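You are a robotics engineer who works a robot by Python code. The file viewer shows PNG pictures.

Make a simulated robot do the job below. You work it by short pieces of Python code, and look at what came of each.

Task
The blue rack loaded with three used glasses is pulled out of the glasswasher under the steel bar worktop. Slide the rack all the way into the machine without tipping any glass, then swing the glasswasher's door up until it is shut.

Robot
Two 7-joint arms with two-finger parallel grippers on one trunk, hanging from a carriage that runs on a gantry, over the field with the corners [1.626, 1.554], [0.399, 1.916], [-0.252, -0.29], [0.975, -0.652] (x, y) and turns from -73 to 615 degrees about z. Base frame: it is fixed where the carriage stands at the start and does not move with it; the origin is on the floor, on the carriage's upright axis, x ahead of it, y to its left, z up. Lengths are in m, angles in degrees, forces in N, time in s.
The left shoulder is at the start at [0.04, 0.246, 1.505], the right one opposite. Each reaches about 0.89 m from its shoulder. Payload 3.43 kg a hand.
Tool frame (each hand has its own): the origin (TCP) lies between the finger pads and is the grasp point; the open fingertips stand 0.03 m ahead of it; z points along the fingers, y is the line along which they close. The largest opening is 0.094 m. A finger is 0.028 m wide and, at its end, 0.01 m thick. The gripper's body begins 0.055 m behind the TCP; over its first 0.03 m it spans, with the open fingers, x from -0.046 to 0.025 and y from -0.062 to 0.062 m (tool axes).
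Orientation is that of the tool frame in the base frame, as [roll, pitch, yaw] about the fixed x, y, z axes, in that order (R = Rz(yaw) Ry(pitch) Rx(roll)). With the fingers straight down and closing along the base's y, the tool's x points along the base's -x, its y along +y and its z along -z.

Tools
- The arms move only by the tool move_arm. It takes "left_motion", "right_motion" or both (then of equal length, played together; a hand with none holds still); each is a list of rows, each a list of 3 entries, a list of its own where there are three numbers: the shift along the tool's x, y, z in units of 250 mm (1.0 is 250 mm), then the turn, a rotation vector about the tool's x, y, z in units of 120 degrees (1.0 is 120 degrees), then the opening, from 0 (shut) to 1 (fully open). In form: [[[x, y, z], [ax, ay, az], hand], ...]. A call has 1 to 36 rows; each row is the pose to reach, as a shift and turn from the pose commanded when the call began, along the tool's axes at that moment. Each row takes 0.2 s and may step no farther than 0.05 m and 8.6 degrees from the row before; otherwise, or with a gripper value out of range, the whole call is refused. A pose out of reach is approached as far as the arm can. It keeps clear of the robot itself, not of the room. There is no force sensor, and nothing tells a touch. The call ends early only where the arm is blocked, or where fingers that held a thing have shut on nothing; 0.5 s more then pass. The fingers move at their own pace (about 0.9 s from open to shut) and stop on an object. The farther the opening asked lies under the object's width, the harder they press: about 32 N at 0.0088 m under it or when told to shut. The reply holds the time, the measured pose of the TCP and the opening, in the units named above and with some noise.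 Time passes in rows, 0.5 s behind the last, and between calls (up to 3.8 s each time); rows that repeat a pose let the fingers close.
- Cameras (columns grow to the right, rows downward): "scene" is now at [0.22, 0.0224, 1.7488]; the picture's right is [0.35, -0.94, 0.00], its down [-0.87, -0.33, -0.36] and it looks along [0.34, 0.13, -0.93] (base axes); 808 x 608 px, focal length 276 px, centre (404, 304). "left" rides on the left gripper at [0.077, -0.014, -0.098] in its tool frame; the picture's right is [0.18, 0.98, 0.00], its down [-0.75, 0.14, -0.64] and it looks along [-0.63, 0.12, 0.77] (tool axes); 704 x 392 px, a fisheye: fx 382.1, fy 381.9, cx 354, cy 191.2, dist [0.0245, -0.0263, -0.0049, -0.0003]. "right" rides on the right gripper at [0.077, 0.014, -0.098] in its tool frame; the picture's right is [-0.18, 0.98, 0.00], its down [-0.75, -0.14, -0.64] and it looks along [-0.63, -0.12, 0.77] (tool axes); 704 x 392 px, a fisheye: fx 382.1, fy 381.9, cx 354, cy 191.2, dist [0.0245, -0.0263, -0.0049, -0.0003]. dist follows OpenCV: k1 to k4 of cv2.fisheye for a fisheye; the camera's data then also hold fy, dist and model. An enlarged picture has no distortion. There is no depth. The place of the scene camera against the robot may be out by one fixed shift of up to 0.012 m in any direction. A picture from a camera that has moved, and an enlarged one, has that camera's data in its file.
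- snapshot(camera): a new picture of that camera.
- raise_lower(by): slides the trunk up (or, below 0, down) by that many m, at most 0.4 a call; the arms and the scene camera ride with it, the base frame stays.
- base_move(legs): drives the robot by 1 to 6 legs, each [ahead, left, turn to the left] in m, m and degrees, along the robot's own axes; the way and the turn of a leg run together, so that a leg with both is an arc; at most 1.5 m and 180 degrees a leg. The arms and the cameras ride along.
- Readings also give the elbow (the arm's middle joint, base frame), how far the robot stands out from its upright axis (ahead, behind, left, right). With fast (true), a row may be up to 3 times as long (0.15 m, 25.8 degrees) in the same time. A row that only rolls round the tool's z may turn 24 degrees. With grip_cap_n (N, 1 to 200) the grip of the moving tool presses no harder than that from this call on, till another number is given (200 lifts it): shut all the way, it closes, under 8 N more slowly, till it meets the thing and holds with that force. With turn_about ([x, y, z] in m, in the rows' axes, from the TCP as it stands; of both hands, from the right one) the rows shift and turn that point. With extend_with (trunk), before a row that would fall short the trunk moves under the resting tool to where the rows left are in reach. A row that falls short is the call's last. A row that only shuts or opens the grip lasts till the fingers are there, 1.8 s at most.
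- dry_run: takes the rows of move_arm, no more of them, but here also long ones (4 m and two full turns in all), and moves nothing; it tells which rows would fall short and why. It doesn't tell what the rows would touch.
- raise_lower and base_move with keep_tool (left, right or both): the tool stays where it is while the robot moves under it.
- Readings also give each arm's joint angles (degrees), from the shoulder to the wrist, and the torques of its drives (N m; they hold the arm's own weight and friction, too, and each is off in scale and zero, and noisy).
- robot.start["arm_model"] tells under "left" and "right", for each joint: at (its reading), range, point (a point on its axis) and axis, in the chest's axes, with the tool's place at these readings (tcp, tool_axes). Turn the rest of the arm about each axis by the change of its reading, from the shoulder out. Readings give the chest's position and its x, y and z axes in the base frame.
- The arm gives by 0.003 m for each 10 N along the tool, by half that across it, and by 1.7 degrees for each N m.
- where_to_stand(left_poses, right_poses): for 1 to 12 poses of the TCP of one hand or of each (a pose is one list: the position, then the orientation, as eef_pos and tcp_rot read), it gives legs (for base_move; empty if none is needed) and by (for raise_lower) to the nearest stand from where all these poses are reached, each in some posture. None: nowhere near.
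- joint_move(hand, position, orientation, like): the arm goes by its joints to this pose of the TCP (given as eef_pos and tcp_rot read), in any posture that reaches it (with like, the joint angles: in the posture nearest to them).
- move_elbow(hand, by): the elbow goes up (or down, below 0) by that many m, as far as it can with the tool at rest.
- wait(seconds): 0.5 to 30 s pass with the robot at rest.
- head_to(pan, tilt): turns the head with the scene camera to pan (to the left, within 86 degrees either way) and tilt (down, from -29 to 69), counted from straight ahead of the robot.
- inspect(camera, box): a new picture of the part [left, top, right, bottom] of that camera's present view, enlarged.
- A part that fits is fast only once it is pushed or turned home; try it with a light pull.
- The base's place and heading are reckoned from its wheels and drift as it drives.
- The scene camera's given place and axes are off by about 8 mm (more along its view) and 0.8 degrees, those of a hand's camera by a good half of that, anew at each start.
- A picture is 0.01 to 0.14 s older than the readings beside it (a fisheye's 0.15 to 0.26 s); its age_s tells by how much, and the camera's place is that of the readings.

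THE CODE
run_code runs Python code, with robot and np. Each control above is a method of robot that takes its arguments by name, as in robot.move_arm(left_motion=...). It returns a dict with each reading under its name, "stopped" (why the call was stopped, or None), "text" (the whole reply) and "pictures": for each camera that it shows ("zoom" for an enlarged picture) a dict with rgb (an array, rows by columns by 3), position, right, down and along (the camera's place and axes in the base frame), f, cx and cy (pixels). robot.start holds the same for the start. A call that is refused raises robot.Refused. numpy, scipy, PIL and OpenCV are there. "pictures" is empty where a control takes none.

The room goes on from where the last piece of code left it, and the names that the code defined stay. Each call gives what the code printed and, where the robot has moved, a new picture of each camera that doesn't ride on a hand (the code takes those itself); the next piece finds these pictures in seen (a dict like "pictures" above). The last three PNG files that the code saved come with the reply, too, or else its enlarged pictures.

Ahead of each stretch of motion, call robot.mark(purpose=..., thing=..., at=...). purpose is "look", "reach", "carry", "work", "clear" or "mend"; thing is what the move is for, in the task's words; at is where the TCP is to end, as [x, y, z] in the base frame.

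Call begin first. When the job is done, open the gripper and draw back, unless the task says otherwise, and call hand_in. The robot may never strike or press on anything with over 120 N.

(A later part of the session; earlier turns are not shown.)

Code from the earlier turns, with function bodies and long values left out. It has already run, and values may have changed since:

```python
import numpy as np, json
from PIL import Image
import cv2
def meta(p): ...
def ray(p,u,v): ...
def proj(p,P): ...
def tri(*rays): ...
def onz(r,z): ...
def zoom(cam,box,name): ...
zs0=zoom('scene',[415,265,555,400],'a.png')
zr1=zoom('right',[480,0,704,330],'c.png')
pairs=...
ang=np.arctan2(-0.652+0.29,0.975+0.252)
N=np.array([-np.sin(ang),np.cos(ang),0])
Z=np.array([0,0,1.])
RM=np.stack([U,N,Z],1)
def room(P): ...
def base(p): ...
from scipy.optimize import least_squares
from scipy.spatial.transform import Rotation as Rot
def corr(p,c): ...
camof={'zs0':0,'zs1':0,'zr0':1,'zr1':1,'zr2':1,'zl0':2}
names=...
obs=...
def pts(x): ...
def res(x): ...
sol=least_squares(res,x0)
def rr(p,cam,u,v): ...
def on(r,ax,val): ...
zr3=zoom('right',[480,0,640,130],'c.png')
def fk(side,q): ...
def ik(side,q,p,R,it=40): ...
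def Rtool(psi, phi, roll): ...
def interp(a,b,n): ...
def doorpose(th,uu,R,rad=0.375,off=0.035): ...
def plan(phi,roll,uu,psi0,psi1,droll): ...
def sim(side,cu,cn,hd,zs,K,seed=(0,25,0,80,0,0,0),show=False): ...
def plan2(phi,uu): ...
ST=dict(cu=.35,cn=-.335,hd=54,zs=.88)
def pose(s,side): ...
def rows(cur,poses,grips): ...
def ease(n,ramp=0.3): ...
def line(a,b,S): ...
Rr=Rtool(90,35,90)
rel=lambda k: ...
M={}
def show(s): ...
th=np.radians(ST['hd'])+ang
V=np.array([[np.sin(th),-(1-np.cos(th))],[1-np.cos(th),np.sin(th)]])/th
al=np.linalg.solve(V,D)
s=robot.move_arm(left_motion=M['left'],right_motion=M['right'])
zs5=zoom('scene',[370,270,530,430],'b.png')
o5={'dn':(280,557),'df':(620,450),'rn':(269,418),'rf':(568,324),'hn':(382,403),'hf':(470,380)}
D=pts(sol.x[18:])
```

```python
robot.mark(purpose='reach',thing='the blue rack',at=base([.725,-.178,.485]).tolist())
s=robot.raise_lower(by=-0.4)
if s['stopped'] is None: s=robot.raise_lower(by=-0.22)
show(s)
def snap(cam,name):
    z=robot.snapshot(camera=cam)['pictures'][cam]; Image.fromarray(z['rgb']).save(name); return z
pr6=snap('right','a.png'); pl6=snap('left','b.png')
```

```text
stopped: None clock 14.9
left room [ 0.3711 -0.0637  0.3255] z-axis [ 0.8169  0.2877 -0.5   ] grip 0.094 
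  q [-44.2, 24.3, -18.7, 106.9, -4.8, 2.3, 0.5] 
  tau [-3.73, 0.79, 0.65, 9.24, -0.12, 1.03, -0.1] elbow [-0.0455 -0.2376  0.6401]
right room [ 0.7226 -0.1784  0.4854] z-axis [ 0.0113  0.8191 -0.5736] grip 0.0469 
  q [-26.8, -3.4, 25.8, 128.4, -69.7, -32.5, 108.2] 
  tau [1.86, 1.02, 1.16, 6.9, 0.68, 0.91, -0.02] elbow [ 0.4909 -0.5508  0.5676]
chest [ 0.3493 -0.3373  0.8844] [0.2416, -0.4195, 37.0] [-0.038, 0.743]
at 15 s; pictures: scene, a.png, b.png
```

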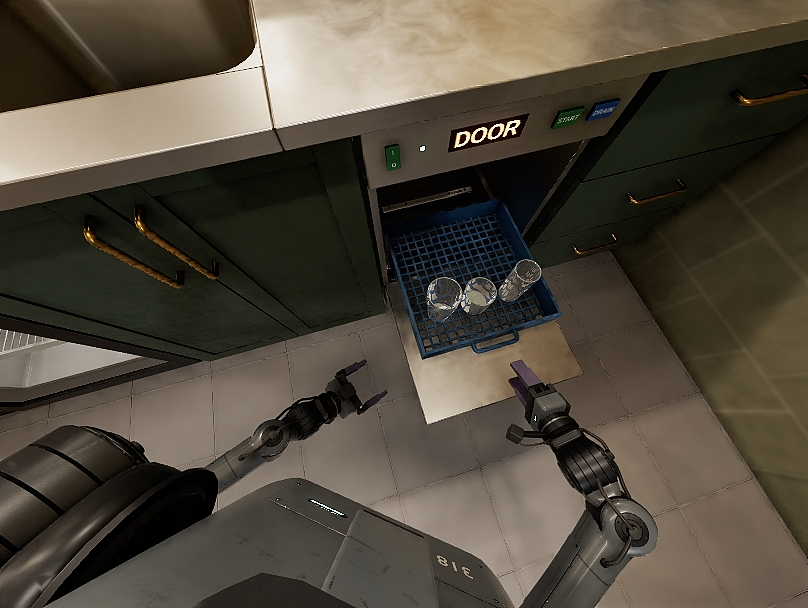

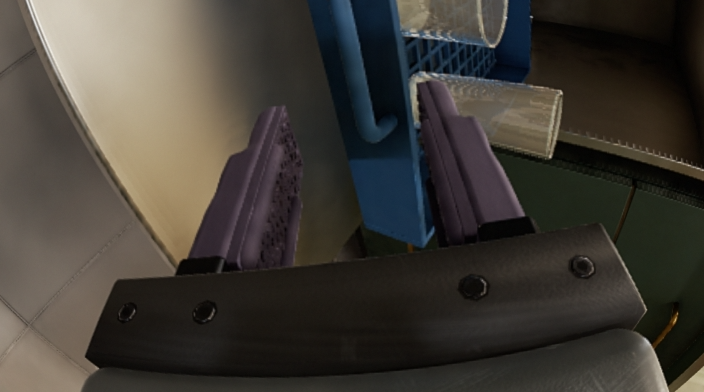

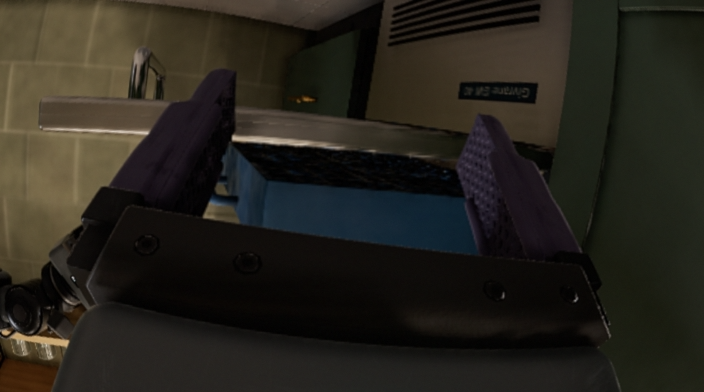

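```python
s6=s
zs6=zoom('scene',[360,180,610,430],'a.png')
zr6=zoom('right',[260,0,520,260],'b.png')
zl6=zoom('left',[20,20,300,240],'c.png')
```

```text
at 15 s; pictures: a.png, b.png, c.png
```

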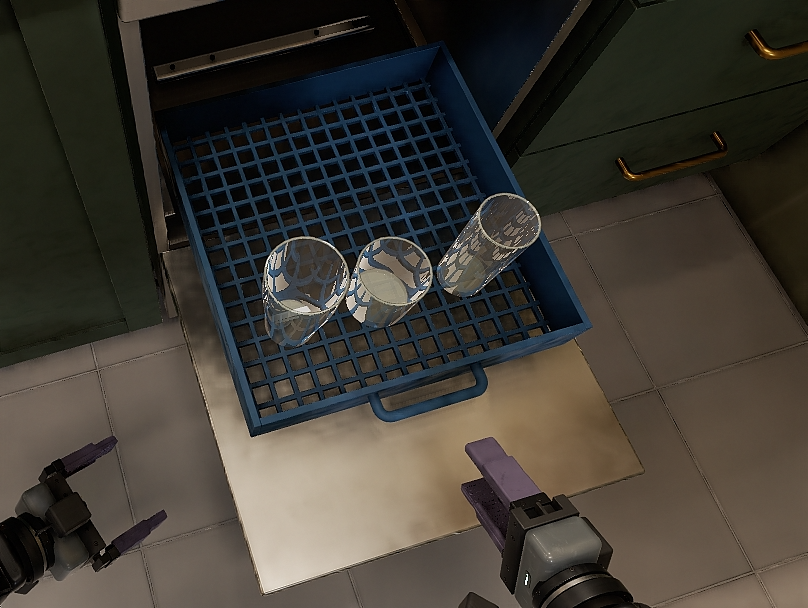

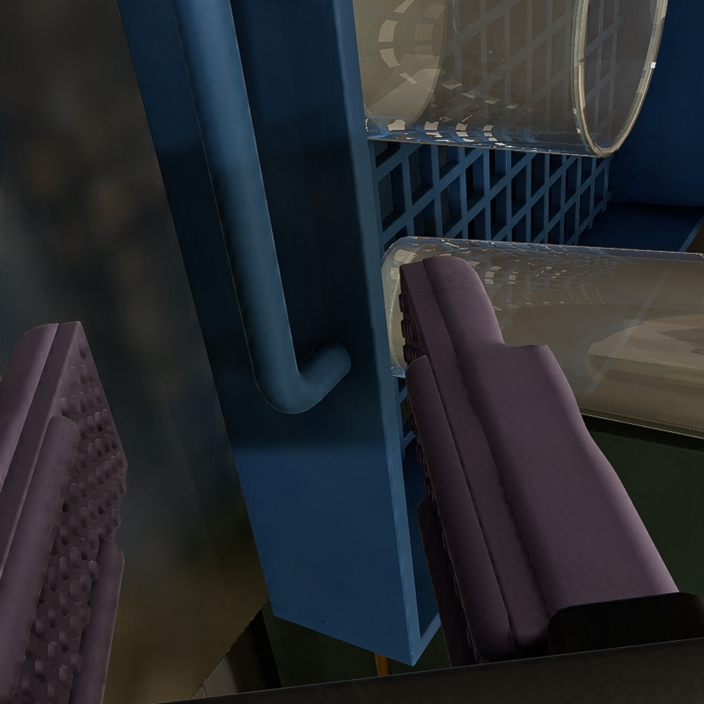

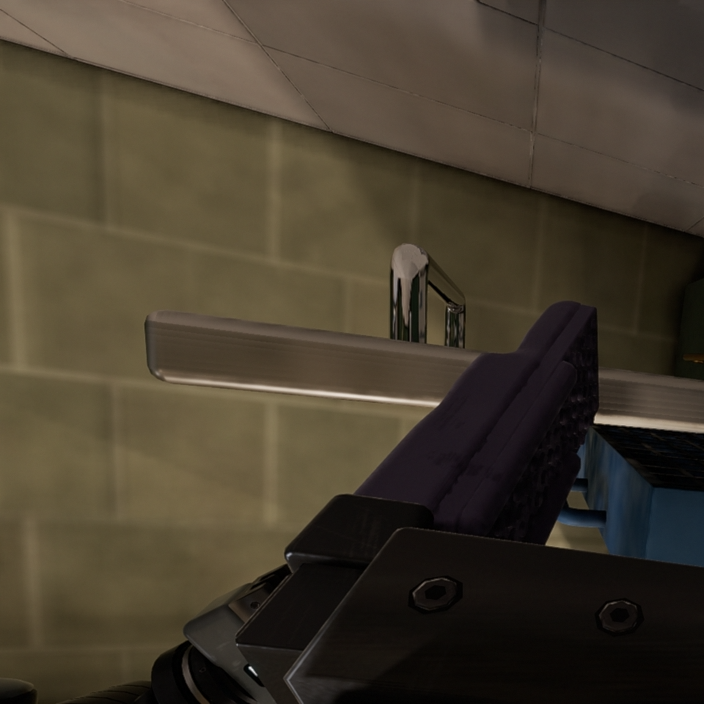

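```python
camof.update(zs5=0,zs6=0,zr6=1,zl6=2)
stand1={'zs5','zs6','zr6','zl6'}
obs2=list(obs)+[('zs5',uv,k) for k,uv in o5.items()]
obs2+=[('zs6',uv,k) for k,uv in {'dn':(263,594),'df':(645,471),'rn':(252,428),'rb':(250,437),'rf':(593,326),'hn':(385,415),'hf':(481,388),'hinge':(162,251),'rbackf':(442,41)}.items()]
obs2+=[('zr6',(412,667),'rf'),('zr6',(273,616),'rfb'),('zr6',(287,392),'hf')]
obs2+=[('zl6',(149,380),'dn'),('zl6',(653,488),'rb')]
for k,v in {'zs5':[(164,517),(696,351),(116,331),(621,182)],'zs6':[(656,389),(141,547),(97,370),(574,235)]}.items():
    for uv in v:
        q=on(rr(globals()[k],0,*uv),2,0); obs2.append((k,uv,('t',round((q[0]-0.955)/.3),round((q[1]+.42)/.3))))
pR,RR=pose(s6,'right'); pL,RL=pose(s6,'left')
tips=[('zs6',(479,442),pR+RR@[0,.0235+.005,.03]),('zs6',(115,440),pL+RL@[0,.047+.005,.03]),('zs6',(165,514),pL+RL@[0,-.047-.005,.03])]
piv=base([.725,0,0])
def w1(Q,o): return Rot.from_euler('z',o[2]).apply(base(Q)-piv)+piv+base([o[0],o[1],0])
def res2(x,verbose=False):
    C=x[:18].reshape(3,6); g=x[18:33]; o=x[33:36]; D=pts(g); r=[]
    D['rfb']=[D['rf'][0],D['rf'][1],D['rb'][2]]; D['rbackf']=[D['rf'][0],x[36],D['rf'][2]]
    for k,uv,n in obs2:
        Q=[g[0]+n[1]*g[2],g[1]+n[2]*g[2],0] if isinstance(n,tuple) else D[n]
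        W=w1(Q,o) if k in stand1 else base(Q); p=globals()[k]
        sg=np.hypot(1.2,p['f']*0.0012/np.linalg.norm(W-p['position']))
        e=(proj(corr(p,C[camof[k]]),W)-uv); r+=list(e/sg)
        if verbose and k in stand1: print(k,n,np.round(e,1))
    for k,uv,W in tips:
        e=proj(corr(globals()[k],C[0]),W)-uv; r+=list(e/3)
        if verbose: print('tip',e)
    r+=list(C[0,:3]/.009)+list(C[0,3:]/np.radians(.7))
    for i in(1,2): r+=list(C[i,:3]/.004)+list(C[i,3:]/np.radians(.5))
    r+=[o[0]/.015,o[1]/.015,o[2]/.02]
    return np.array(r)
sol2=least_squares(res2,np.r_[sol.x,0,0,0,.36]); sd=np.sqrt(np.diag(np.linalg.inv(sol2.jac.T@sol2.jac)))
res2(sol2.x,True)
C=sol2.x[:18].reshape(3,6); od=sol2.x[33:36]
print(np.c_[C[:,:3],np.degrees(C[:,3:])]); print(np.sqrt(np.mean(sol2.fun**2)))
for n,v,e in zip('t0u,t0n,ts,uc,dw,dn,dz,rw,rn,rz,rbz,hw,hn,hz,hin,ou,on,oyaw,rback'.split(','),sol2.x[18:],sd[18:]): print(n,round(v,4),round(e,4))
for k,v in pts(sol2.x[18:33]).items(): print(k,room(w1(v,od)))
```

```text
zs5 dn [-1.8  1.6]
zs5 df [ 0.6 -0.4]
zs5 rn [ 1.9 -3.4]
zs5 rf [-1.2  0.6]
zs5 hn [2.2 1.4]
zs5 hf [-1.3 -1.5]
zs6 dn [-1.3  0.5]
zs6 df [-0.3  0.1]
zs6 rn [ 2.1 -1.7]
zs6 rb [ 0.5 -0.5]
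zs6 rf [-0.7 -0. ]
zs6 hn [0.1 0.7]
zs6 hf [ 0.4 -1.2]
zs6 hinge [-1.2  2.2]
zs6 rbackf [ 1.1 -0.6]
zr6 rf [-1.  -1.1]
zr6 rfb [-0.6 -1. ]
zr6 hf [-1.4  2.3]
zl6 dn [0.4 0.1]
zl6 rb [-4.   1.8]
zs5 ('t', -2, 1) [-0.5 -0.1]
zs5 ('t', 1, 1) [-0.2  0.4]
zs5 ('t', -2, 2) [ 0.  -0.5]
zs5 ('t', 1, 2) [-0.2  1.2]
zs6 ('t', 1, 1) [-0.4 -0.8]
zs6 ('t', -2, 1) [-0.3  0.6]
zs6 ('t', -2, 2) [ 0.3 -1.1]
zs6 ('t', 1, 2) [-0.9  0.1]
tip [-3.4947  1.6567]
tip [-3.2137  2.6925]
tip [-4.712   1.9953]
[[-0.0025  0.0125 -0.0067 -0.6551 -0.1129  0.2061]
 [ 0.0012  0.0028  0.0031 -0.0051  0.0169  0.0201]
 [ 0.0003  0.006  -0.0023 -0.5145 -0.0919 -0.277 ]]
0.7252525453820605
t0u 0.9599 0.0023
t0n -0.4198 0.0018
ts 0.303 0.0006
uc 0.729 0.0017
dw 0.231 0.0008
dn -0.2118 0.0014
dz 0.3383 0.0014
rw 0.1941 0.0007
rn -0.0505 0.0012
rz 0.4318 0.0015
rbz 0.3669 0.0015
hw 0.0556 0.0006
hn -0.0771 0.0012
hz 0.4187 0.0016
hin 0.2108 0.0018
ou 0.0006 0.0011
on -0.0037 0.0011
oyaw -0.0008 0.0017
rback 0.3569 0.0029
dn [ 0.4985 -0.2153  0.3383]
df [ 0.9605 -0.2157  0.3383]
rn [ 0.5356 -0.0541  0.4318]
rf [ 0.9237 -0.0544  0.4318]
rb [ 0.5356 -0.0541  0.3669]
hn [ 0.674  -0.0808  0.4187]
hf [ 0.7852 -0.0809  0.4187]
hinge [0.4988 0.2073 0.3383]
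at 15 s; pictures: none, as the robot has not moved
```

```python
print('bar', tri(rr(zs6,0,435,404),rr(zr6,1,222,100)))
for uv in [(204,0),(240,200),(268,340)]:
    print(on(rr(zr6,1,*uv),1,-.083), on(rr(zr6,1,*uv),2,.4187))
print('bar edges',on(rr(zr6,1,177,0),1,-.083),on(rr(zr6,1,230,0),1,-.083))
print('bar from above',on(rr(zs6,0,435,404),2,.4187),on(rr(zs6,0,434,398),2,.4187),on(rr(zs6,0,437,410),2,.4187))
print('door edge top/bottom',on(rr(zl6,2,160,382),0,.4985),on(rr(zl6,2,158,311),0,.4985),on(rr(zl6,2,440,406),0,.4985),on(rr(zl6,2,440,347),0,.4985))
for w in (.08,.1,.12,.15,.18):
    print(w,on(rr(zl6,2,409,260),0,.7295-w),on(rr(zl6,2,455,303),0,.7295+w))
print('panel', [on(rr(seen['scene'],0,*uv),0,.4985) for uv in [(370,188),(360,137)]])
zl7=zoom('left',[330,0,620,220],'a.png')
zs7=zoom('scene',[350,60,660,300],'b.png')
```

```text
bar (array([ 0.7161, -0.0849,  0.4241]), [0.010834327310229853, 0.01083432731022955])
[ 0.6868 -0.083   0.4195] [ 0.687  -0.0821  0.4187]
[ 0.7292 -0.083   0.4182] [ 0.7289 -0.0836  0.4187]
[ 0.767  -0.083   0.4181] [ 0.7664 -0.0838  0.4187]
bar edges [ 0.6864 -0.083   0.4123] [ 0.6872 -0.083   0.4261]
bar from above [ 0.7298 -0.0841  0.4187] [ 0.7313 -0.0778  0.4187] [ 0.7293 -0.0907  0.4187]
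door edge top/bottom [ 0.4985 -0.213   0.3385] [ 0.4985 -0.213   0.3176] [ 0.4985 -0.1399  0.3353] [ 0.4985 -0.1409  0.3149]
0.08 [ 0.6495 -0.1723  0.2727] [ 0.8095 -0.1628  0.2814]
0.1 [ 0.6295 -0.1695  0.2748] [ 0.8295 -0.1644  0.2803]
0.12 [ 0.6095 -0.1667  0.2768] [ 0.8495 -0.1661  0.2792]
0.15 [ 0.5795 -0.1625  0.2799] [ 0.8795 -0.1685  0.2775]
0.18 [ 0.5495 -0.1583  0.283 ] [ 0.9095 -0.171   0.2757]
panel [array([0.4985, 0.1971, 0.7551]), array([0.4985, 0.2205, 0.8332])]
at 15 s; pictures: a.png, b.png
```

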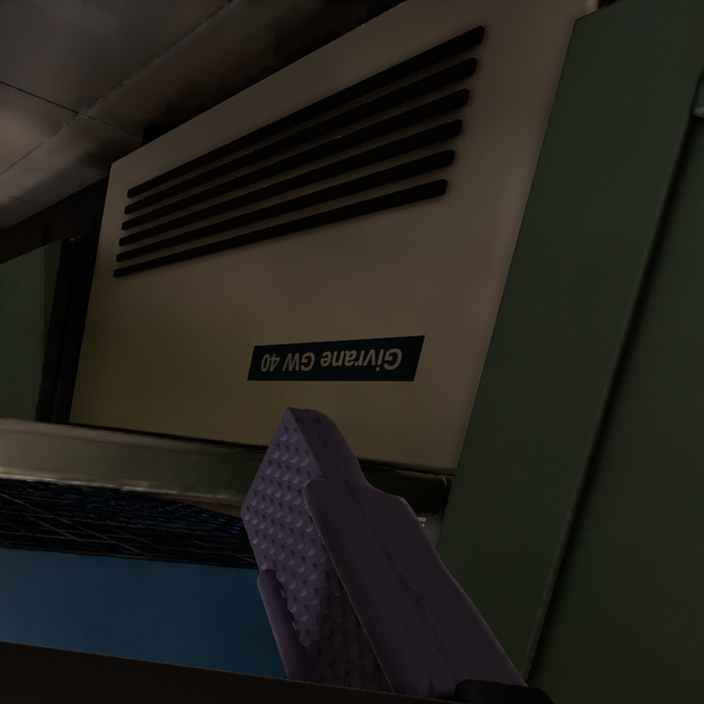

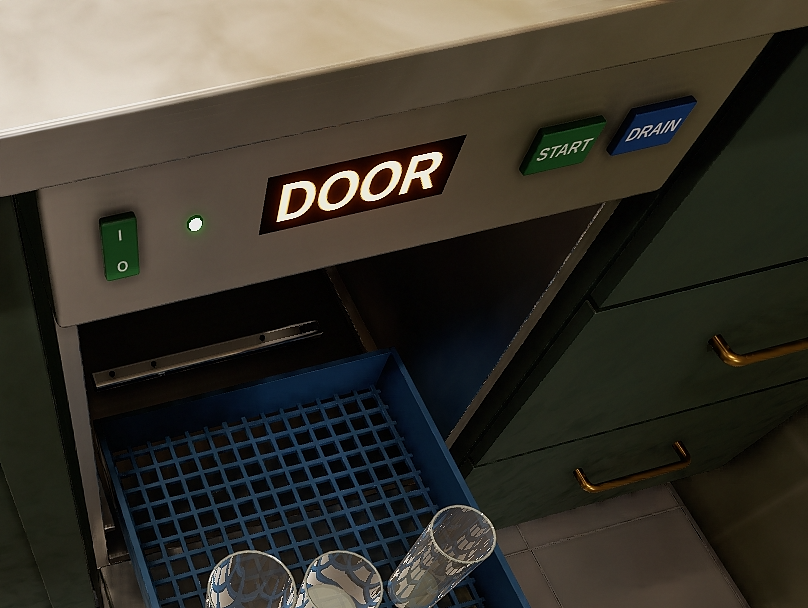

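```python
print('panel',on(rr(zs7,0,60,326),0,.4985),on(rr(zs7,0,660,188),0,.9605))
print('panel tri',tri(rr(zs7,0,60,326),(rr(zr1,1,441,365)[0]+[0,-.0037,0],rr(zr1,1,441,365)[1])))
print('frame outer far',on(rr(zs7,0,621,199),0,.9605),on(rr(zs7,0,452,448),0,.9605))
for z in(.32,.335,.35):
    print('wash arm',z,on(rr(zs7,0,318,322),2,z),on(rr(zs7,0,96,376),2,z),on(rr(zs7,0,207,352),2,z),'floor edge',on(rr(zs7,0,329,270),2,z))
for uv in[(111,375),(153,364),(263,338),(296,331)]:
    o,d=rr(zr3,1,500,573); print(tri(rr(zs7,0,*uv),(o+[0,-.0037,0],d)))
print('door hinge end (left cam)',on(rr(zl7,2,447,478),0,.4985),on(rr(zl7,2,443,513),0,.4985))
print('plinth far',on(rr(zl7,2,112,163),0,.9605),on(rr(zl7,2,70,420),0,.9605))
```

```text
panel [0.4985 0.2102 0.7401] [0.9605 0.199  0.7509]
panel tri (array([0.4973, 0.199 , 0.7517]), [0.00013320117733356534, 0.00013320117733355157])
frame outer far [0.9605 0.2228 0.7237] [0.9605 0.2192 0.3857]
wash arm 0.32 [0.9098 0.5079 0.32  ] [0.572  0.5067 0.32  ] [0.7365 0.5022 0.32  ] floor edge [0.9624 0.597  0.32  ]
wash arm 0.335 [0.9014 0.4956 0.335 ] [0.5699 0.4943 0.335 ] [0.7313 0.4899 0.335 ] floor edge [0.953 0.583 0.335]
wash arm 0.35 [0.893  0.4832 0.35  ] [0.5677 0.482  0.35  ] [0.7261 0.4776 0.35  ] floor edge [0.9436 0.569  0.35  ]
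(array([0.5593, 0.3014, 0.5476]), [0.012998630935923393, 0.012998630935923423])
(array([0.648 , 0.4792, 0.3506]), [0.0004329847500372756, 0.0004329847500371237])
(array([0.5266, 0.0718, 0.8049]), [0.07010720316309504, 0.0701072031630948])
(array([ 0.3742, -0.2333,  1.1443]), [0.07247936762801141, 0.07247936762801138])
door hinge end (left cam) [0.4985 0.2208 0.3036] [0.4985 0.2247 0.3215]
plinth far [0.9605 0.2305 0.0332] [0.9605 0.2309 0.2973]
at 15 s; pictures: none, as the robot has not moved
```

```python
def avg(n=5,side='right'):
    ss=[robot.snapshot(camera=side) for _ in range(n)]
    ps=[pose(x,side) for x in ss]
    return (np.mean([p for p,_ in ps],0),Rot.from_matrix([R for _,R in ps]).mean().as_matrix()),np.mean([x[side+'_joint torques'] for x in ss],0),np.mean([x[side+'_joint angles'] for x in ss],0),np.std([p for p,_ in ps],0)
try:
    cur,tau0,qq,sdp=avg(); print(room(cur[0]),sdp,tau0)
except Exception as e:
    print('no readings',e); cur=pose(s,'right')
B=lambda k:(base(k[0]),RM@k[1])
bar=np.array([.7295,-.084,.4185]); G=(bar-0.017*Rr[:,2],Rr)
S=ease(7,.4); L=line(cur,B(G),S)
robot.mark(purpose='reach',thing='the blue rack',at=base(G[0]).tolist())
s=robot.move_arm(right_motion=rows(cur,L,0.5-0.15*np.clip(S*1.5,0,1))); cur=L[-1]; show(s)
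pr=snap('right','a.png'); z=zoom('scene',[450,300,560,390],'b.png')
```

```text
no readings 'right_eef_pos'
stopped: None clock 16.7
left room [ 0.372  -0.0639  0.3243] z-axis [ 0.8159  0.2905 -0.5   ] grip 0.094 
  q [-44.1, 24.2, -18.7, 106.8, -4.8, 2.4, 0.5] 
  tau [-3.16, 1.65, 0.75, 9.65, -0.14, 0.96, -0.01] elbow [-0.0455 -0.2376  0.6401]
right room [ 0.7318 -0.099   0.4283] z-axis [ 0.0005  0.8211 -0.5707] grip 0.0342 
  q [-17.7, -7.1, 17.9, 111.4, -56.8, -37.2, 91.5] 
  tau [4.37, -0.3, -0.34, 7.03, 0.13, 0.97, -0.02] elbow [ 0.5017 -0.4923  0.5551]
chest [ 0.3495 -0.3374  0.8844] [0.2416, -0.4195, 37.0] [-0.038, 0.743]
at 17 s; pictures: scene, a.png, b.png
```

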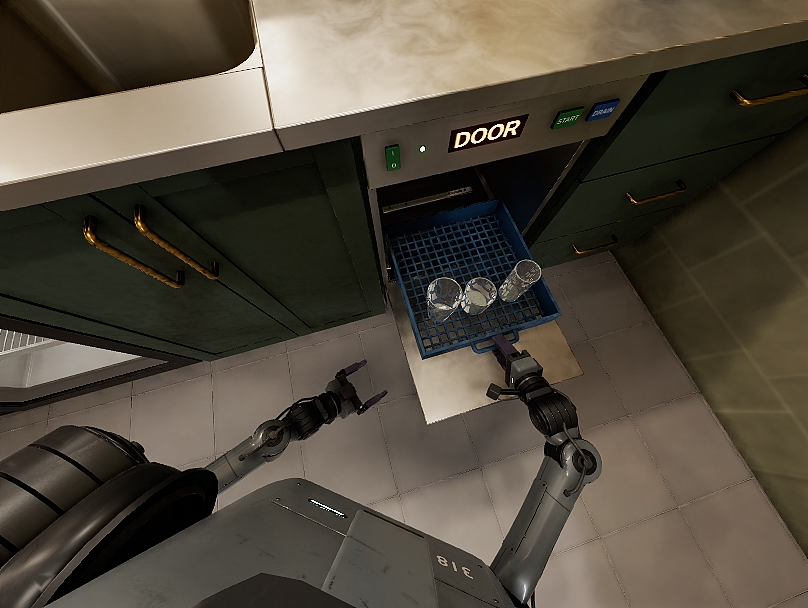

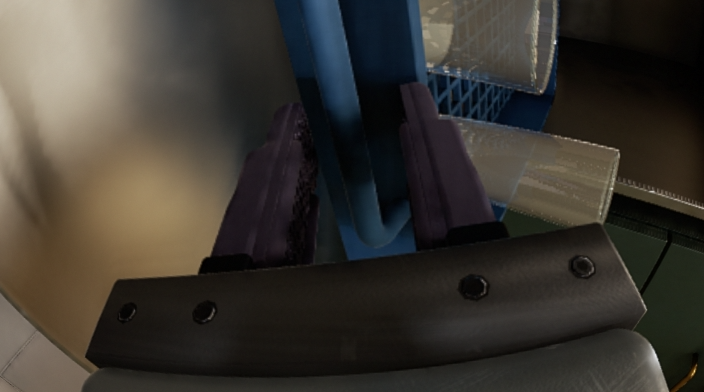

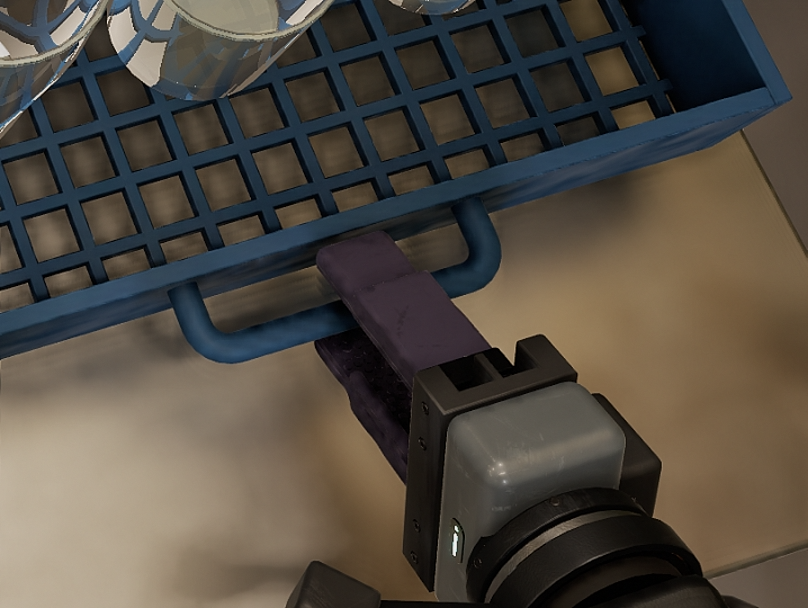

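```python
v=np.r_[.2,.5,.8,np.ones(11),.9,.75,.6,.45,.32,.24,.18,.1]; S=np.cumsum(v)/v.sum()
start=cur
L=[cur]+[(cur[0]+N*.325*x,cur[1]) for x in S]
print(np.round(np.diff(S)*.325/.2,3))
d=robot.dry_run(right_motion=rows(cur,L+[(cur[0]+N*.36,cur[1])],0))['text']; print(d)
sg=s
if d.startswith('every'):
    robot.mark(purpose='work',thing='the blue rack',at=L[-1][0].tolist())
    s=robot.move_arm(right_motion=rows(cur,L,0)); cur=L[-1]; show(s)
    pr=snap('right','a.png'); zs8=zoom('scene',[360,120,600,320],'b.png')
```

```text
[0.051 0.081 0.101 0.101 0.101 0.101 0.101 0.101 0.101 0.101 0.101 0.101
 0.101 0.091 0.076 0.061 0.046 0.032 0.024 0.018 0.01 ]
every row is in reach
stopped: None clock 22.2
left room [ 0.3735 -0.0652  0.3247] z-axis [ 0.8173  0.2891 -0.4985] grip 0.094 
  q [-44.0, 24.2, -18.8, 106.6, -4.8, 2.5, 0.5] 
  tau [-3.97, 1.39, 0.6, 9.75, -0.09, 0.93, -0.02] elbow [-0.0455 -0.2376  0.6401]
right room [0.7312 0.2256 0.4266] z-axis [ 0.0035  0.8192 -0.5736] grip 0.0116 
  q [27.2, -12.9, -6.4, 54.3, -17.4, -31.6, 77.1] 
  tau [20.0, -8.62, -2.06, 9.44, -1.14, 1.33, 0.08] elbow [ 0.6125 -0.2626  0.6069]
chest [ 0.3496 -0.3379  0.8858] [0.2416, -0.4195, 37.0] [-0.038, 0.743]
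at 22 s; pictures: scene, a.png, b.png
```

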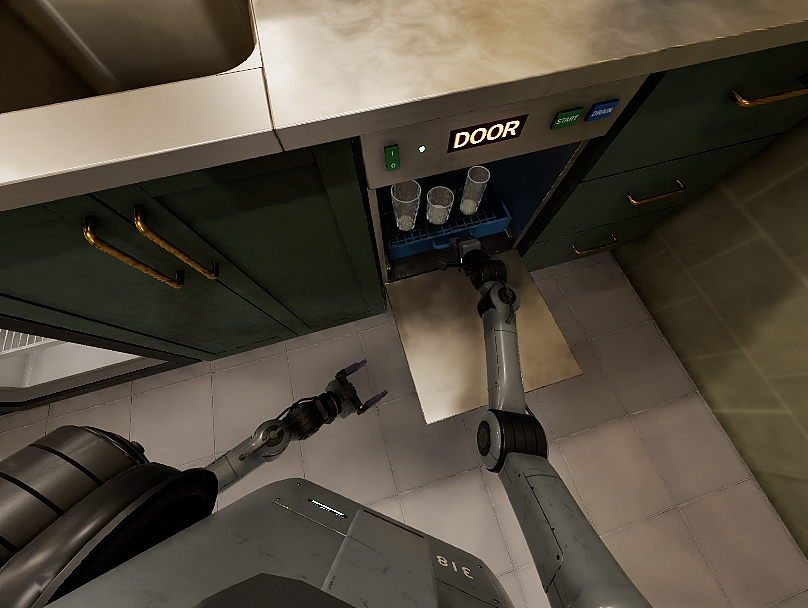

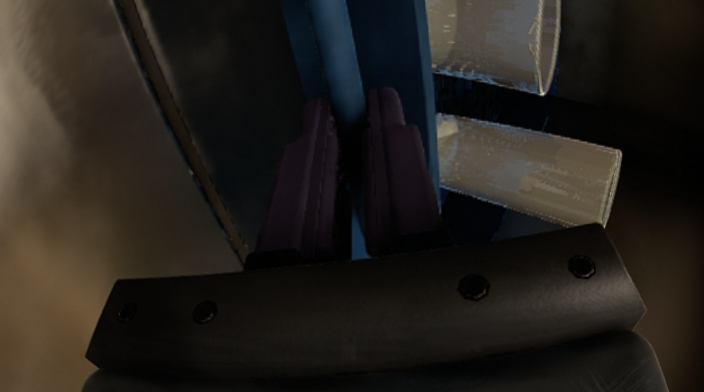

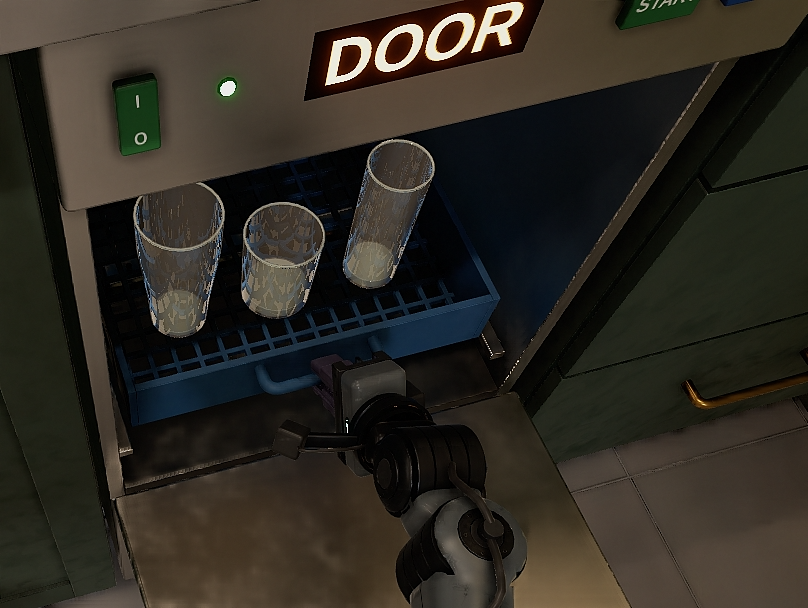

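```python
def dforce(sa,sb):
    q=sb['right_joint angles']; p,R,ps,ax=fk('right',q); J=np.cross(ax,p+0.02*R[:,2]-ps)
    dt=np.array(sb['right_joint torques'])-np.array(sa['right_joint torques'])
    w=1/np.array([.6,.6,.4,.4,.25,.25,.25])
    F=np.linalg.lstsq(J*w[:,None],dt*w,rcond=None)[0]
    return room(np.array(sb['chest axes']).T@F)
print('rack corner',on(rr(zs8,0,500,298),2,.4318))
s8=s; tot=.325
robot.mark(purpose='work',thing='the blue rack',at=(cur[0]+N*.007).tolist())
L=[(cur[0]+N*x,cur[1]) for x in (.0035,.007)]
s=robot.move_arm(right_motion=rows(cur,L,0)); cur=L[-1]; tot+=.007
show(s); print('cmd',room(cur[0]),'dF',dforce(s8,s))
pr=snap('right','a.png'); zs9=zoom('scene',[360,120,600,320],'b.png')
```

```text
rack corner [0.9235 0.2681 0.4318]
stopped: None clock 22.8
left room [ 0.374  -0.0651  0.3247] z-axis [ 0.8173  0.2891 -0.4985] grip 0.094 
  q [-44.0, 24.2, -18.8, 106.6, -4.8, 2.5, 0.5] 
  tau [-3.63, 0.49, 0.51, 9.81, -0.07, 0.9, -0.01] elbow [-0.0475 -0.2398  0.6399]
right room [0.7319 0.2318 0.4255] z-axis [ 0.0049  0.8181 -0.575 ] grip 0.0116 
  q [28.3, -13.2, -6.4, 52.6, -16.9, -31.0, 76.9] 
  tau [20.57, -10.02, -2.19, 8.53, -1.66, 1.47, 0.1] elbow [ 0.6171 -0.2552  0.6133]
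chest [ 0.3499 -0.3379  0.8858] [0.2416, -0.4195, 37.0] [-0.038, 0.743]
cmd [0.7295 0.2341 0.4283] dF [-0.5551  5.3549 -2.6845]
at 23 s; pictures: scene, a.png, b.png
```

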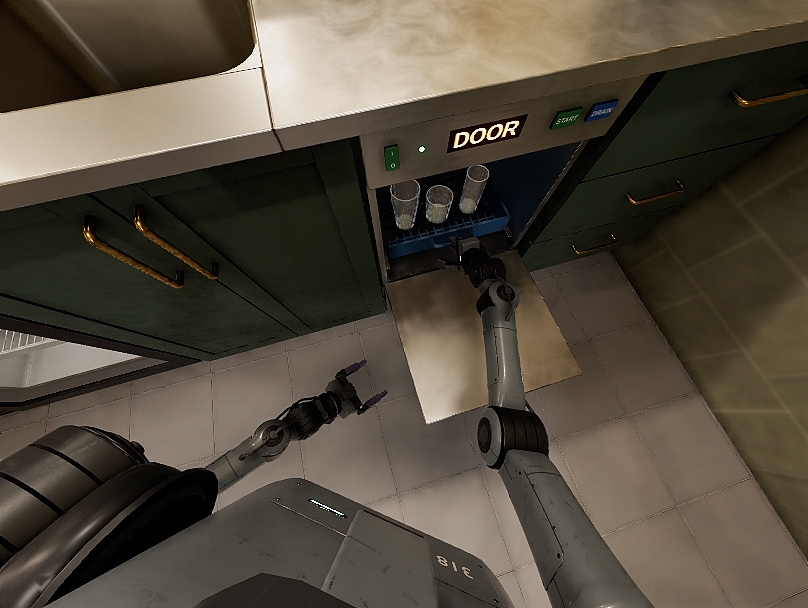

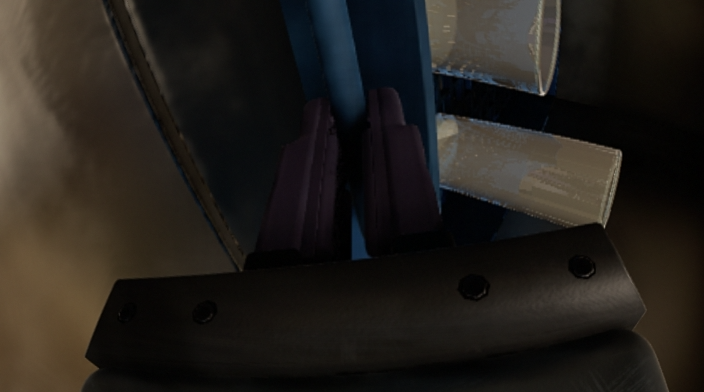

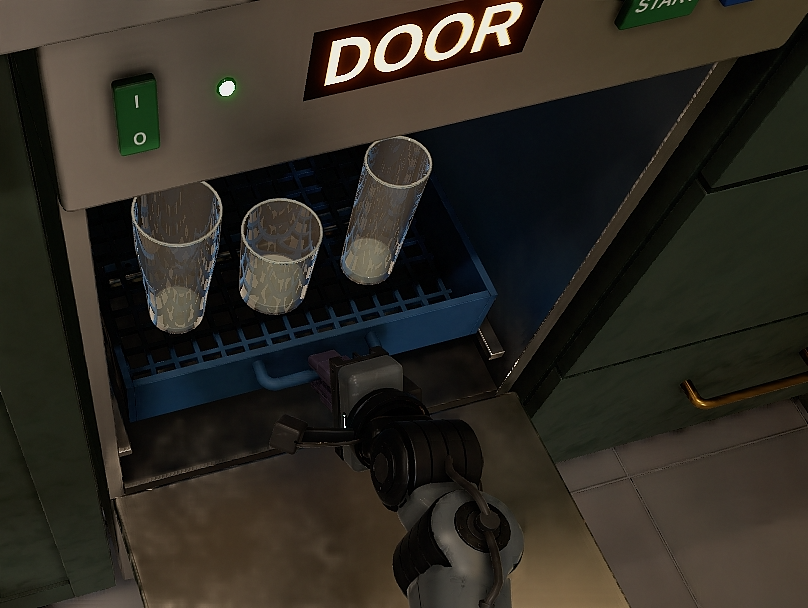

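```python
def shift(za,zb,box):
    g=lambda z:cv2.cvtColor(z['rgb'],cv2.COLOR_RGB2GRAY).astype(np.float32)
    x0,y0,x1,y1=box; m=25
    r=cv2.matchTemplate(g(zb)[y0-m:y1+m,x0-m:x1+m],g(za)[y0:y1,x0:x1],cv2.TM_CCOEFF_NORMED)
    y,x=np.unravel_index(r.argmax(),r.shape)
    sub=lambda a,b,c:0.5*(a-c)/(a-2*b+c)
    return np.array([x-m+sub(*r[y,x-1:x+2]),y-m+sub(*r[y-1:y+2,x])])
gb=(230,190,440,320); pb=(100,40,540,150)
ref=np.linalg.norm(shift(zs8,zs9,gb)-shift(zs8,zs9,pb)); print('px for 7mm',ref)
zprev=zs9
for i in range(4):
    sp=s
    L=[(cur[0]+N*x,cur[1]) for x in (.003,.007,.010)]
    robot.mark(purpose='work',thing='the blue rack',at=L[-1][0].tolist())
    s=robot.move_arm(right_motion=rows(cur,L,0)); cur=L[-1]; tot+=.01
    zn=zoom('scene',[360,120,600,320],'b.png'); mv=np.linalg.norm(shift(zprev,zn,gb)-shift(zprev,zn,pb)); zprev=zn
    dF=dforce(sp,s); print(round(tot,3),'moved px',mv,'dF',dF,room(pose(s,'right')[0]),s['stopped'])
    if s['stopped'] or dF[1]>12 or mv<0.65*ref*10/7: break
show(s); pr=snap('right','a.png')
```

```text
px for 7mm 4.281077511130823
0.342 moved px 2.861031783281107 dF [  3.4929  16.5789 -10.0406] [0.7319 0.2319 0.4256] None
stopped: None clock 23.8
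left room [ 0.3726 -0.0721  0.3233] z-axis [ 0.817   0.2846 -0.5015] grip 0.094 
  q [-44.0, 24.2, -18.8, 106.5, -4.8, 2.5, 0.5] 
  tau [-3.5, 0.53, 0.79, 9.35, -0.11, 0.93, 0.03] elbow [-0.0475 -0.2398  0.6399]
right room [0.7319 0.2319 0.4256] z-axis [ 0.0049  0.8151 -0.5793] grip 0.0116 
  q [29.8, -13.6, -6.3, 50.4, -16.5, -30.4, 76.7] 
  tau [21.34, -10.44, -2.38, 6.74, -0.87, 1.83, 0.07] elbow [ 0.6165 -0.2515  0.6157]
chest [ 0.3493 -0.3425  0.8856] [0.2415, -0.4197, 37.0] [-0.038, 0.743]
at 24 s; pictures: scene, b.png, a.png
```

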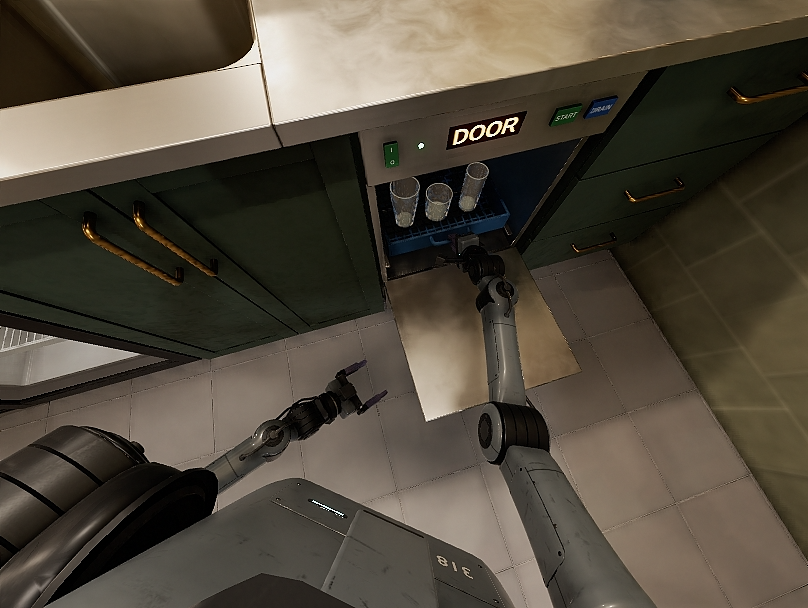

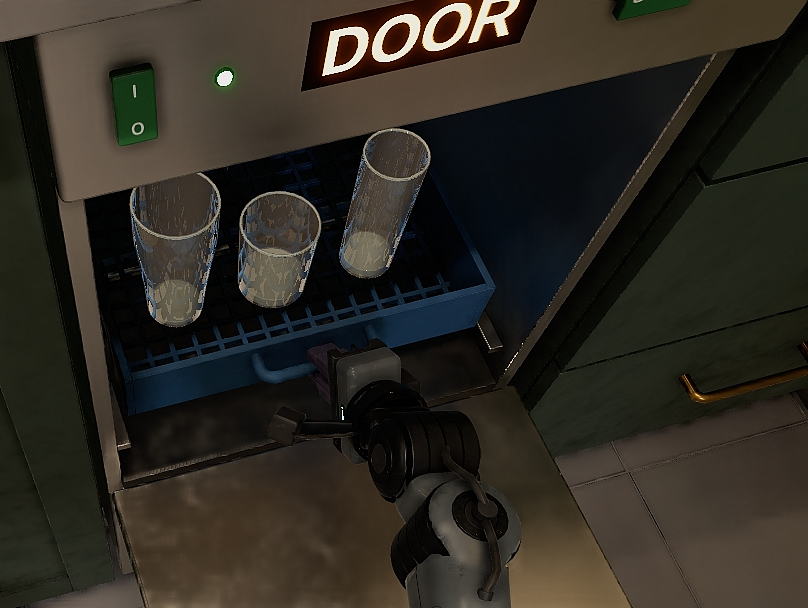

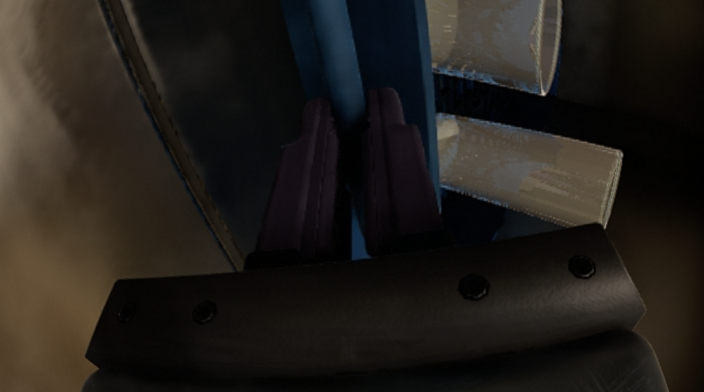

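```python
a=(cur[0]-N*.008,cur[1]); e=(a[0]-N*.13+Z*.022,cur[1])
L=[a,a]+[(a[0]-N*.13*x+Z*.022*(1-(1-x)**3),cur[1]) for x in ease(6,.45)]
robot.mark(purpose='clear',thing='the blue rack',at=L[-1][0].tolist())
s=robot.move_arm(right_motion=rows(cur,L,[0]+[.33]*7)); cur=L[-1]; show(s); print('cmd',room(cur[0]))
zs10=zoom('scene',[360,120,600,320],'b.png'); print(shift(zs9,zs10,gb),shift(zs9,zs10,pb))
```

```text
stopped: None clock 26.2
left room [ 0.3714 -0.0636  0.3256] z-axis [ 0.8167  0.2882 -0.5   ] grip 0.094 
  q [-44.0, 24.3, -18.7, 106.7, -4.9, 2.4, 0.8] 
  tau [-4.22, 0.33, 0.85, 9.5, -0.03, 0.89, -0.05] elbow [-0.0468 -0.2367  0.6424]
right room [0.7297 0.1065 0.4497] z-axis [ 0.0023  0.8171 -0.5764] grip 0.0307 
  q [6.6, -8.9, -2.0, 87.7, -29.9, -43.7, 83.8] 
  tau [12.74, -3.61, -0.83, 7.51, -0.26, 0.94, 0.06] elbow [ 0.5676 -0.3637  0.5552]
chest [ 0.3478 -0.3366  0.8839] [0.2416, -0.4195, 37.0] [-0.038, 0.743]
cmd [0.7295 0.1061 0.4503]
[ 1.6664 -0.9279] [ 2.801  -1.0312]
at 26 s; pictures: scene, b.png
```

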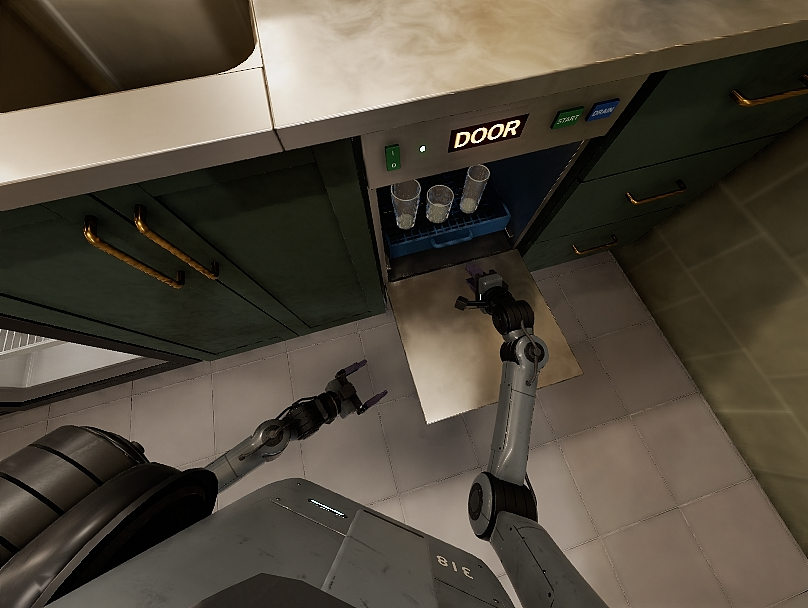

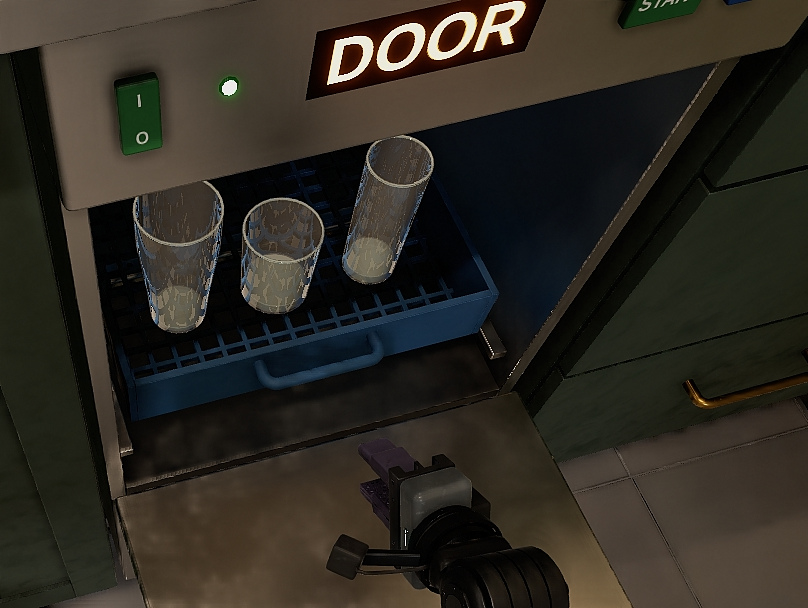

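```python
from scipy.interpolate import CubicSpline, PchipInterpolator
print('rack corner',on(rr(zs10,0,499,294),2,.4318),'bar',on(rr(zs10,0,325,372),2,.4187))
H=np.array([0,.215,.318])
def dpose(th,uu,off=.027,rad=.378):
    t=np.radians(th); R=Rtool(90,0,90)
    F=H+[uu,0,0]+rad*np.array([0,-np.cos(t),np.sin(t)])+off*np.array([0,-np.sin(t),-np.cos(t)])
    return (F-.025*R[:,2],R)
def way(uu,n=19):
    p0_=room(cur[0])
    W=np.array([[*p0_,35],[.7295+(uu-.7295)*.45,-.06,.445,28],[.7295+(uu-.7295)*.85,-.2,.42,19],[uu,-.272,.365,10],[uu,-.277,.315,4],[uu,-.245,.286,0],[uu,-.192,.283,0]])
    d=np.r_[0,np.cumsum(np.linalg.norm(np.diff(W[:,:3],axis=0),axis=1))]; d/=d[-1]
    v=np.r_[.35,.75,np.ones(6),np.linspace(.95,.5,n-10),.38,.17]; S=np.cumsum(v)/v.sum()
    X=CubicSpline(d,W,bc_type='natural')(S); Y=PchipInterpolator(d,W)(S); X[:,0]=Y[:,0];X[:,3]=Y[:,3]
    return [B((x[:3],Rtool(90,x[3],90))) for x in X],X
for uu in (.555,.9):
    L,X=way(uu); 
    A=[B(dpose(t,uu)) for t in np.linspace(2,91,16)]
    print(uu,robot.dry_run(right_motion=rows(cur,L+A,0))['text'])
L,X=way(.555); print(X, np.linalg.norm(np.diff(X[:,:3],axis=0),axis=1).max())
```

```text
rack corner [0.9233 0.2736 0.4318] bar [0.729  0.2446 0.4187]
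0.555 every row is in reach
0.9 every row is in reach
[[ 0.7234  0.0929  0.45   34.5827]
 [ 0.7104  0.0648  0.4495 33.6001]
 [ 0.6929  0.0274  0.4486 32.1205]
 [ 0.6753 -0.0097  0.4474 30.4732]
 [ 0.6575 -0.0466  0.4457 28.6869]
 [ 0.6393 -0.0829  0.4435 26.78  ]
 [ 0.6198 -0.1191  0.4397 24.6936]
 [ 0.6009 -0.1553  0.4333 22.3437]
 [ 0.585  -0.19    0.4236 19.7916]
 [ 0.5719 -0.223   0.4101 16.9191]
 [ 0.5602 -0.2512  0.3915 13.6074]
 [ 0.555  -0.271   0.3669 10.2215]
 [ 0.555  -0.2801  0.3373  6.6475]
 [ 0.555  -0.2748  0.3105  3.4437]
 [ 0.555  -0.2569  0.2921  0.5832]
 [ 0.555  -0.2355  0.2832  0.    ]
 [ 0.555  -0.215   0.2815  0.    ]
 [ 0.555  -0.1991  0.2824  0.    ]
 [ 0.555  -0.192   0.283   0.    ]] 0.04135413042973203
at 26 s; pictures: scene
```

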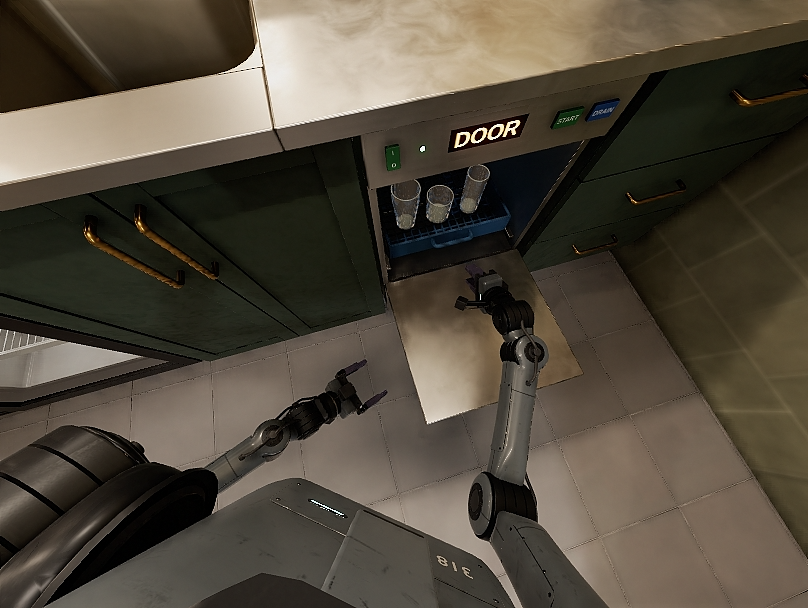

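```python
robot.mark(purpose='reach',thing="the glasswasher's door",at=L[-1][0].tolist())
s=robot.move_arm(right_motion=rows(cur,L,np.clip(.33-.06*np.arange(1,len(L)+1),0,1))); show(s)
if s['stopped'] is None: cur=L[-1]
sd0=s
pr=snap('right','a.png'); zl=zoom('left',[0,0,280,220],'b.png')
```

```text
stopped: None clock 30.4
left room [ 0.3714 -0.0641  0.3255] z-axis [ 0.8167  0.2882 -0.5   ] grip 0.094 
  q [-44.0, 24.3, -18.7, 106.7, -4.9, 2.4, 0.7] 
  tau [-3.56, 1.45, 0.66, 9.77, -0.14, 0.88, 0.02] elbow [-0.0468 -0.2367  0.6424]
right room [ 0.557  -0.1921  0.2823] z-axis [-0.0006  1.     -0.0035] grip 0.0 
  q [-27.6, 3.1, -4.1, 65.8, -45.2, 42.3, 56.5] 
  tau [-1.39, -0.76, -0.23, 4.29, -1.02, 0.83, 0.05] elbow [ 0.5058 -0.5617  0.5697]
chest [ 0.3478 -0.337   0.8839] [0.2416, -0.4195, 37.0] [-0.038, 0.743]
at 30 s; pictures: scene, a.png, b.png
```

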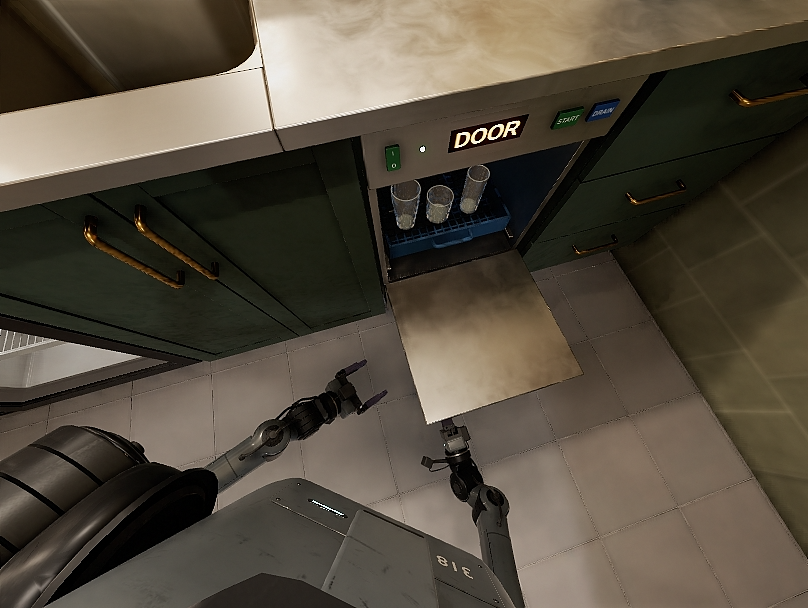

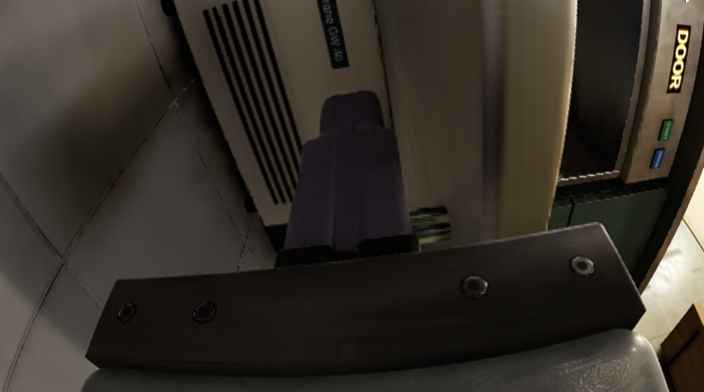

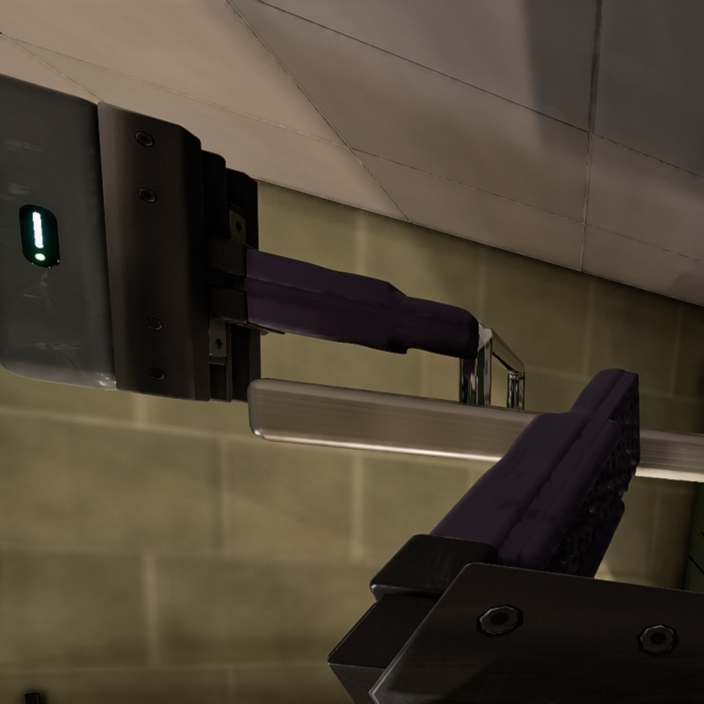

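```python
v=np.r_[.2,.3,.4,.6,.85,np.ones(11),.9,.75,.6,.45,.33,.24,.17,.1]; S=np.cumsum(v)/v.sum()
TH=-1.2+(92+1.2)*S
L=[B(dpose(t,.555,off=.027,rad=.382)) for t in TH]
print(room(L[0][0]),room(L[-1][0]),np.linalg.norm(np.diff([l[0] for l in L],axis=0),axis=1).max())
d=robot.dry_run(right_motion=rows(cur,L,0))['text']; print(d)
if d.startswith('every'):
    robot.mark(purpose='work',thing="the glasswasher's door",at=L[-1][0].tolist())
    s=robot.move_arm(right_motion=rows(cur,L,0)); show(s)
    if s['stopped'] is None: cur=L[-1]
    pr=snap('right','a.png'); zs11=zoom('scene',[350,60,660,300],'b.png')
```

```text
[ 0.555  -0.192   0.2904] [0.555  0.1763 0.7007] 0.03686729306841709
every row is in reach
stopped: None clock 35.6
left room [ 0.3705 -0.065   0.3244] z-axis [ 0.8157  0.2857 -0.503 ] grip 0.094 
  q [-44.0, 24.3, -18.7, 106.7, -4.9, 2.4, 0.7] 
  tau [-4.38, 1.16, 1.22, 9.96, -0.08, 0.85, 0.04] elbow [-0.0453 -0.2375  0.6388]
right room [0.5549 0.1693 0.697 ] z-axis [-0.0024  1.     -0.0035] grip 0.0 
  q [9.3, -7.1, -38.6, 106.0, 2.7, -27.9, 89.2] 
  tau [14.61, -10.02, 0.93, 8.9, 0.07, 2.02, 0.0] elbow [ 0.5637 -0.3555  0.5589]
chest [ 0.347  -0.3394  0.8835] [0.2415, -0.4196, 37.0] [-0.038, 0.743]
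at 36 s; pictures: scene, a.png, b.png
```

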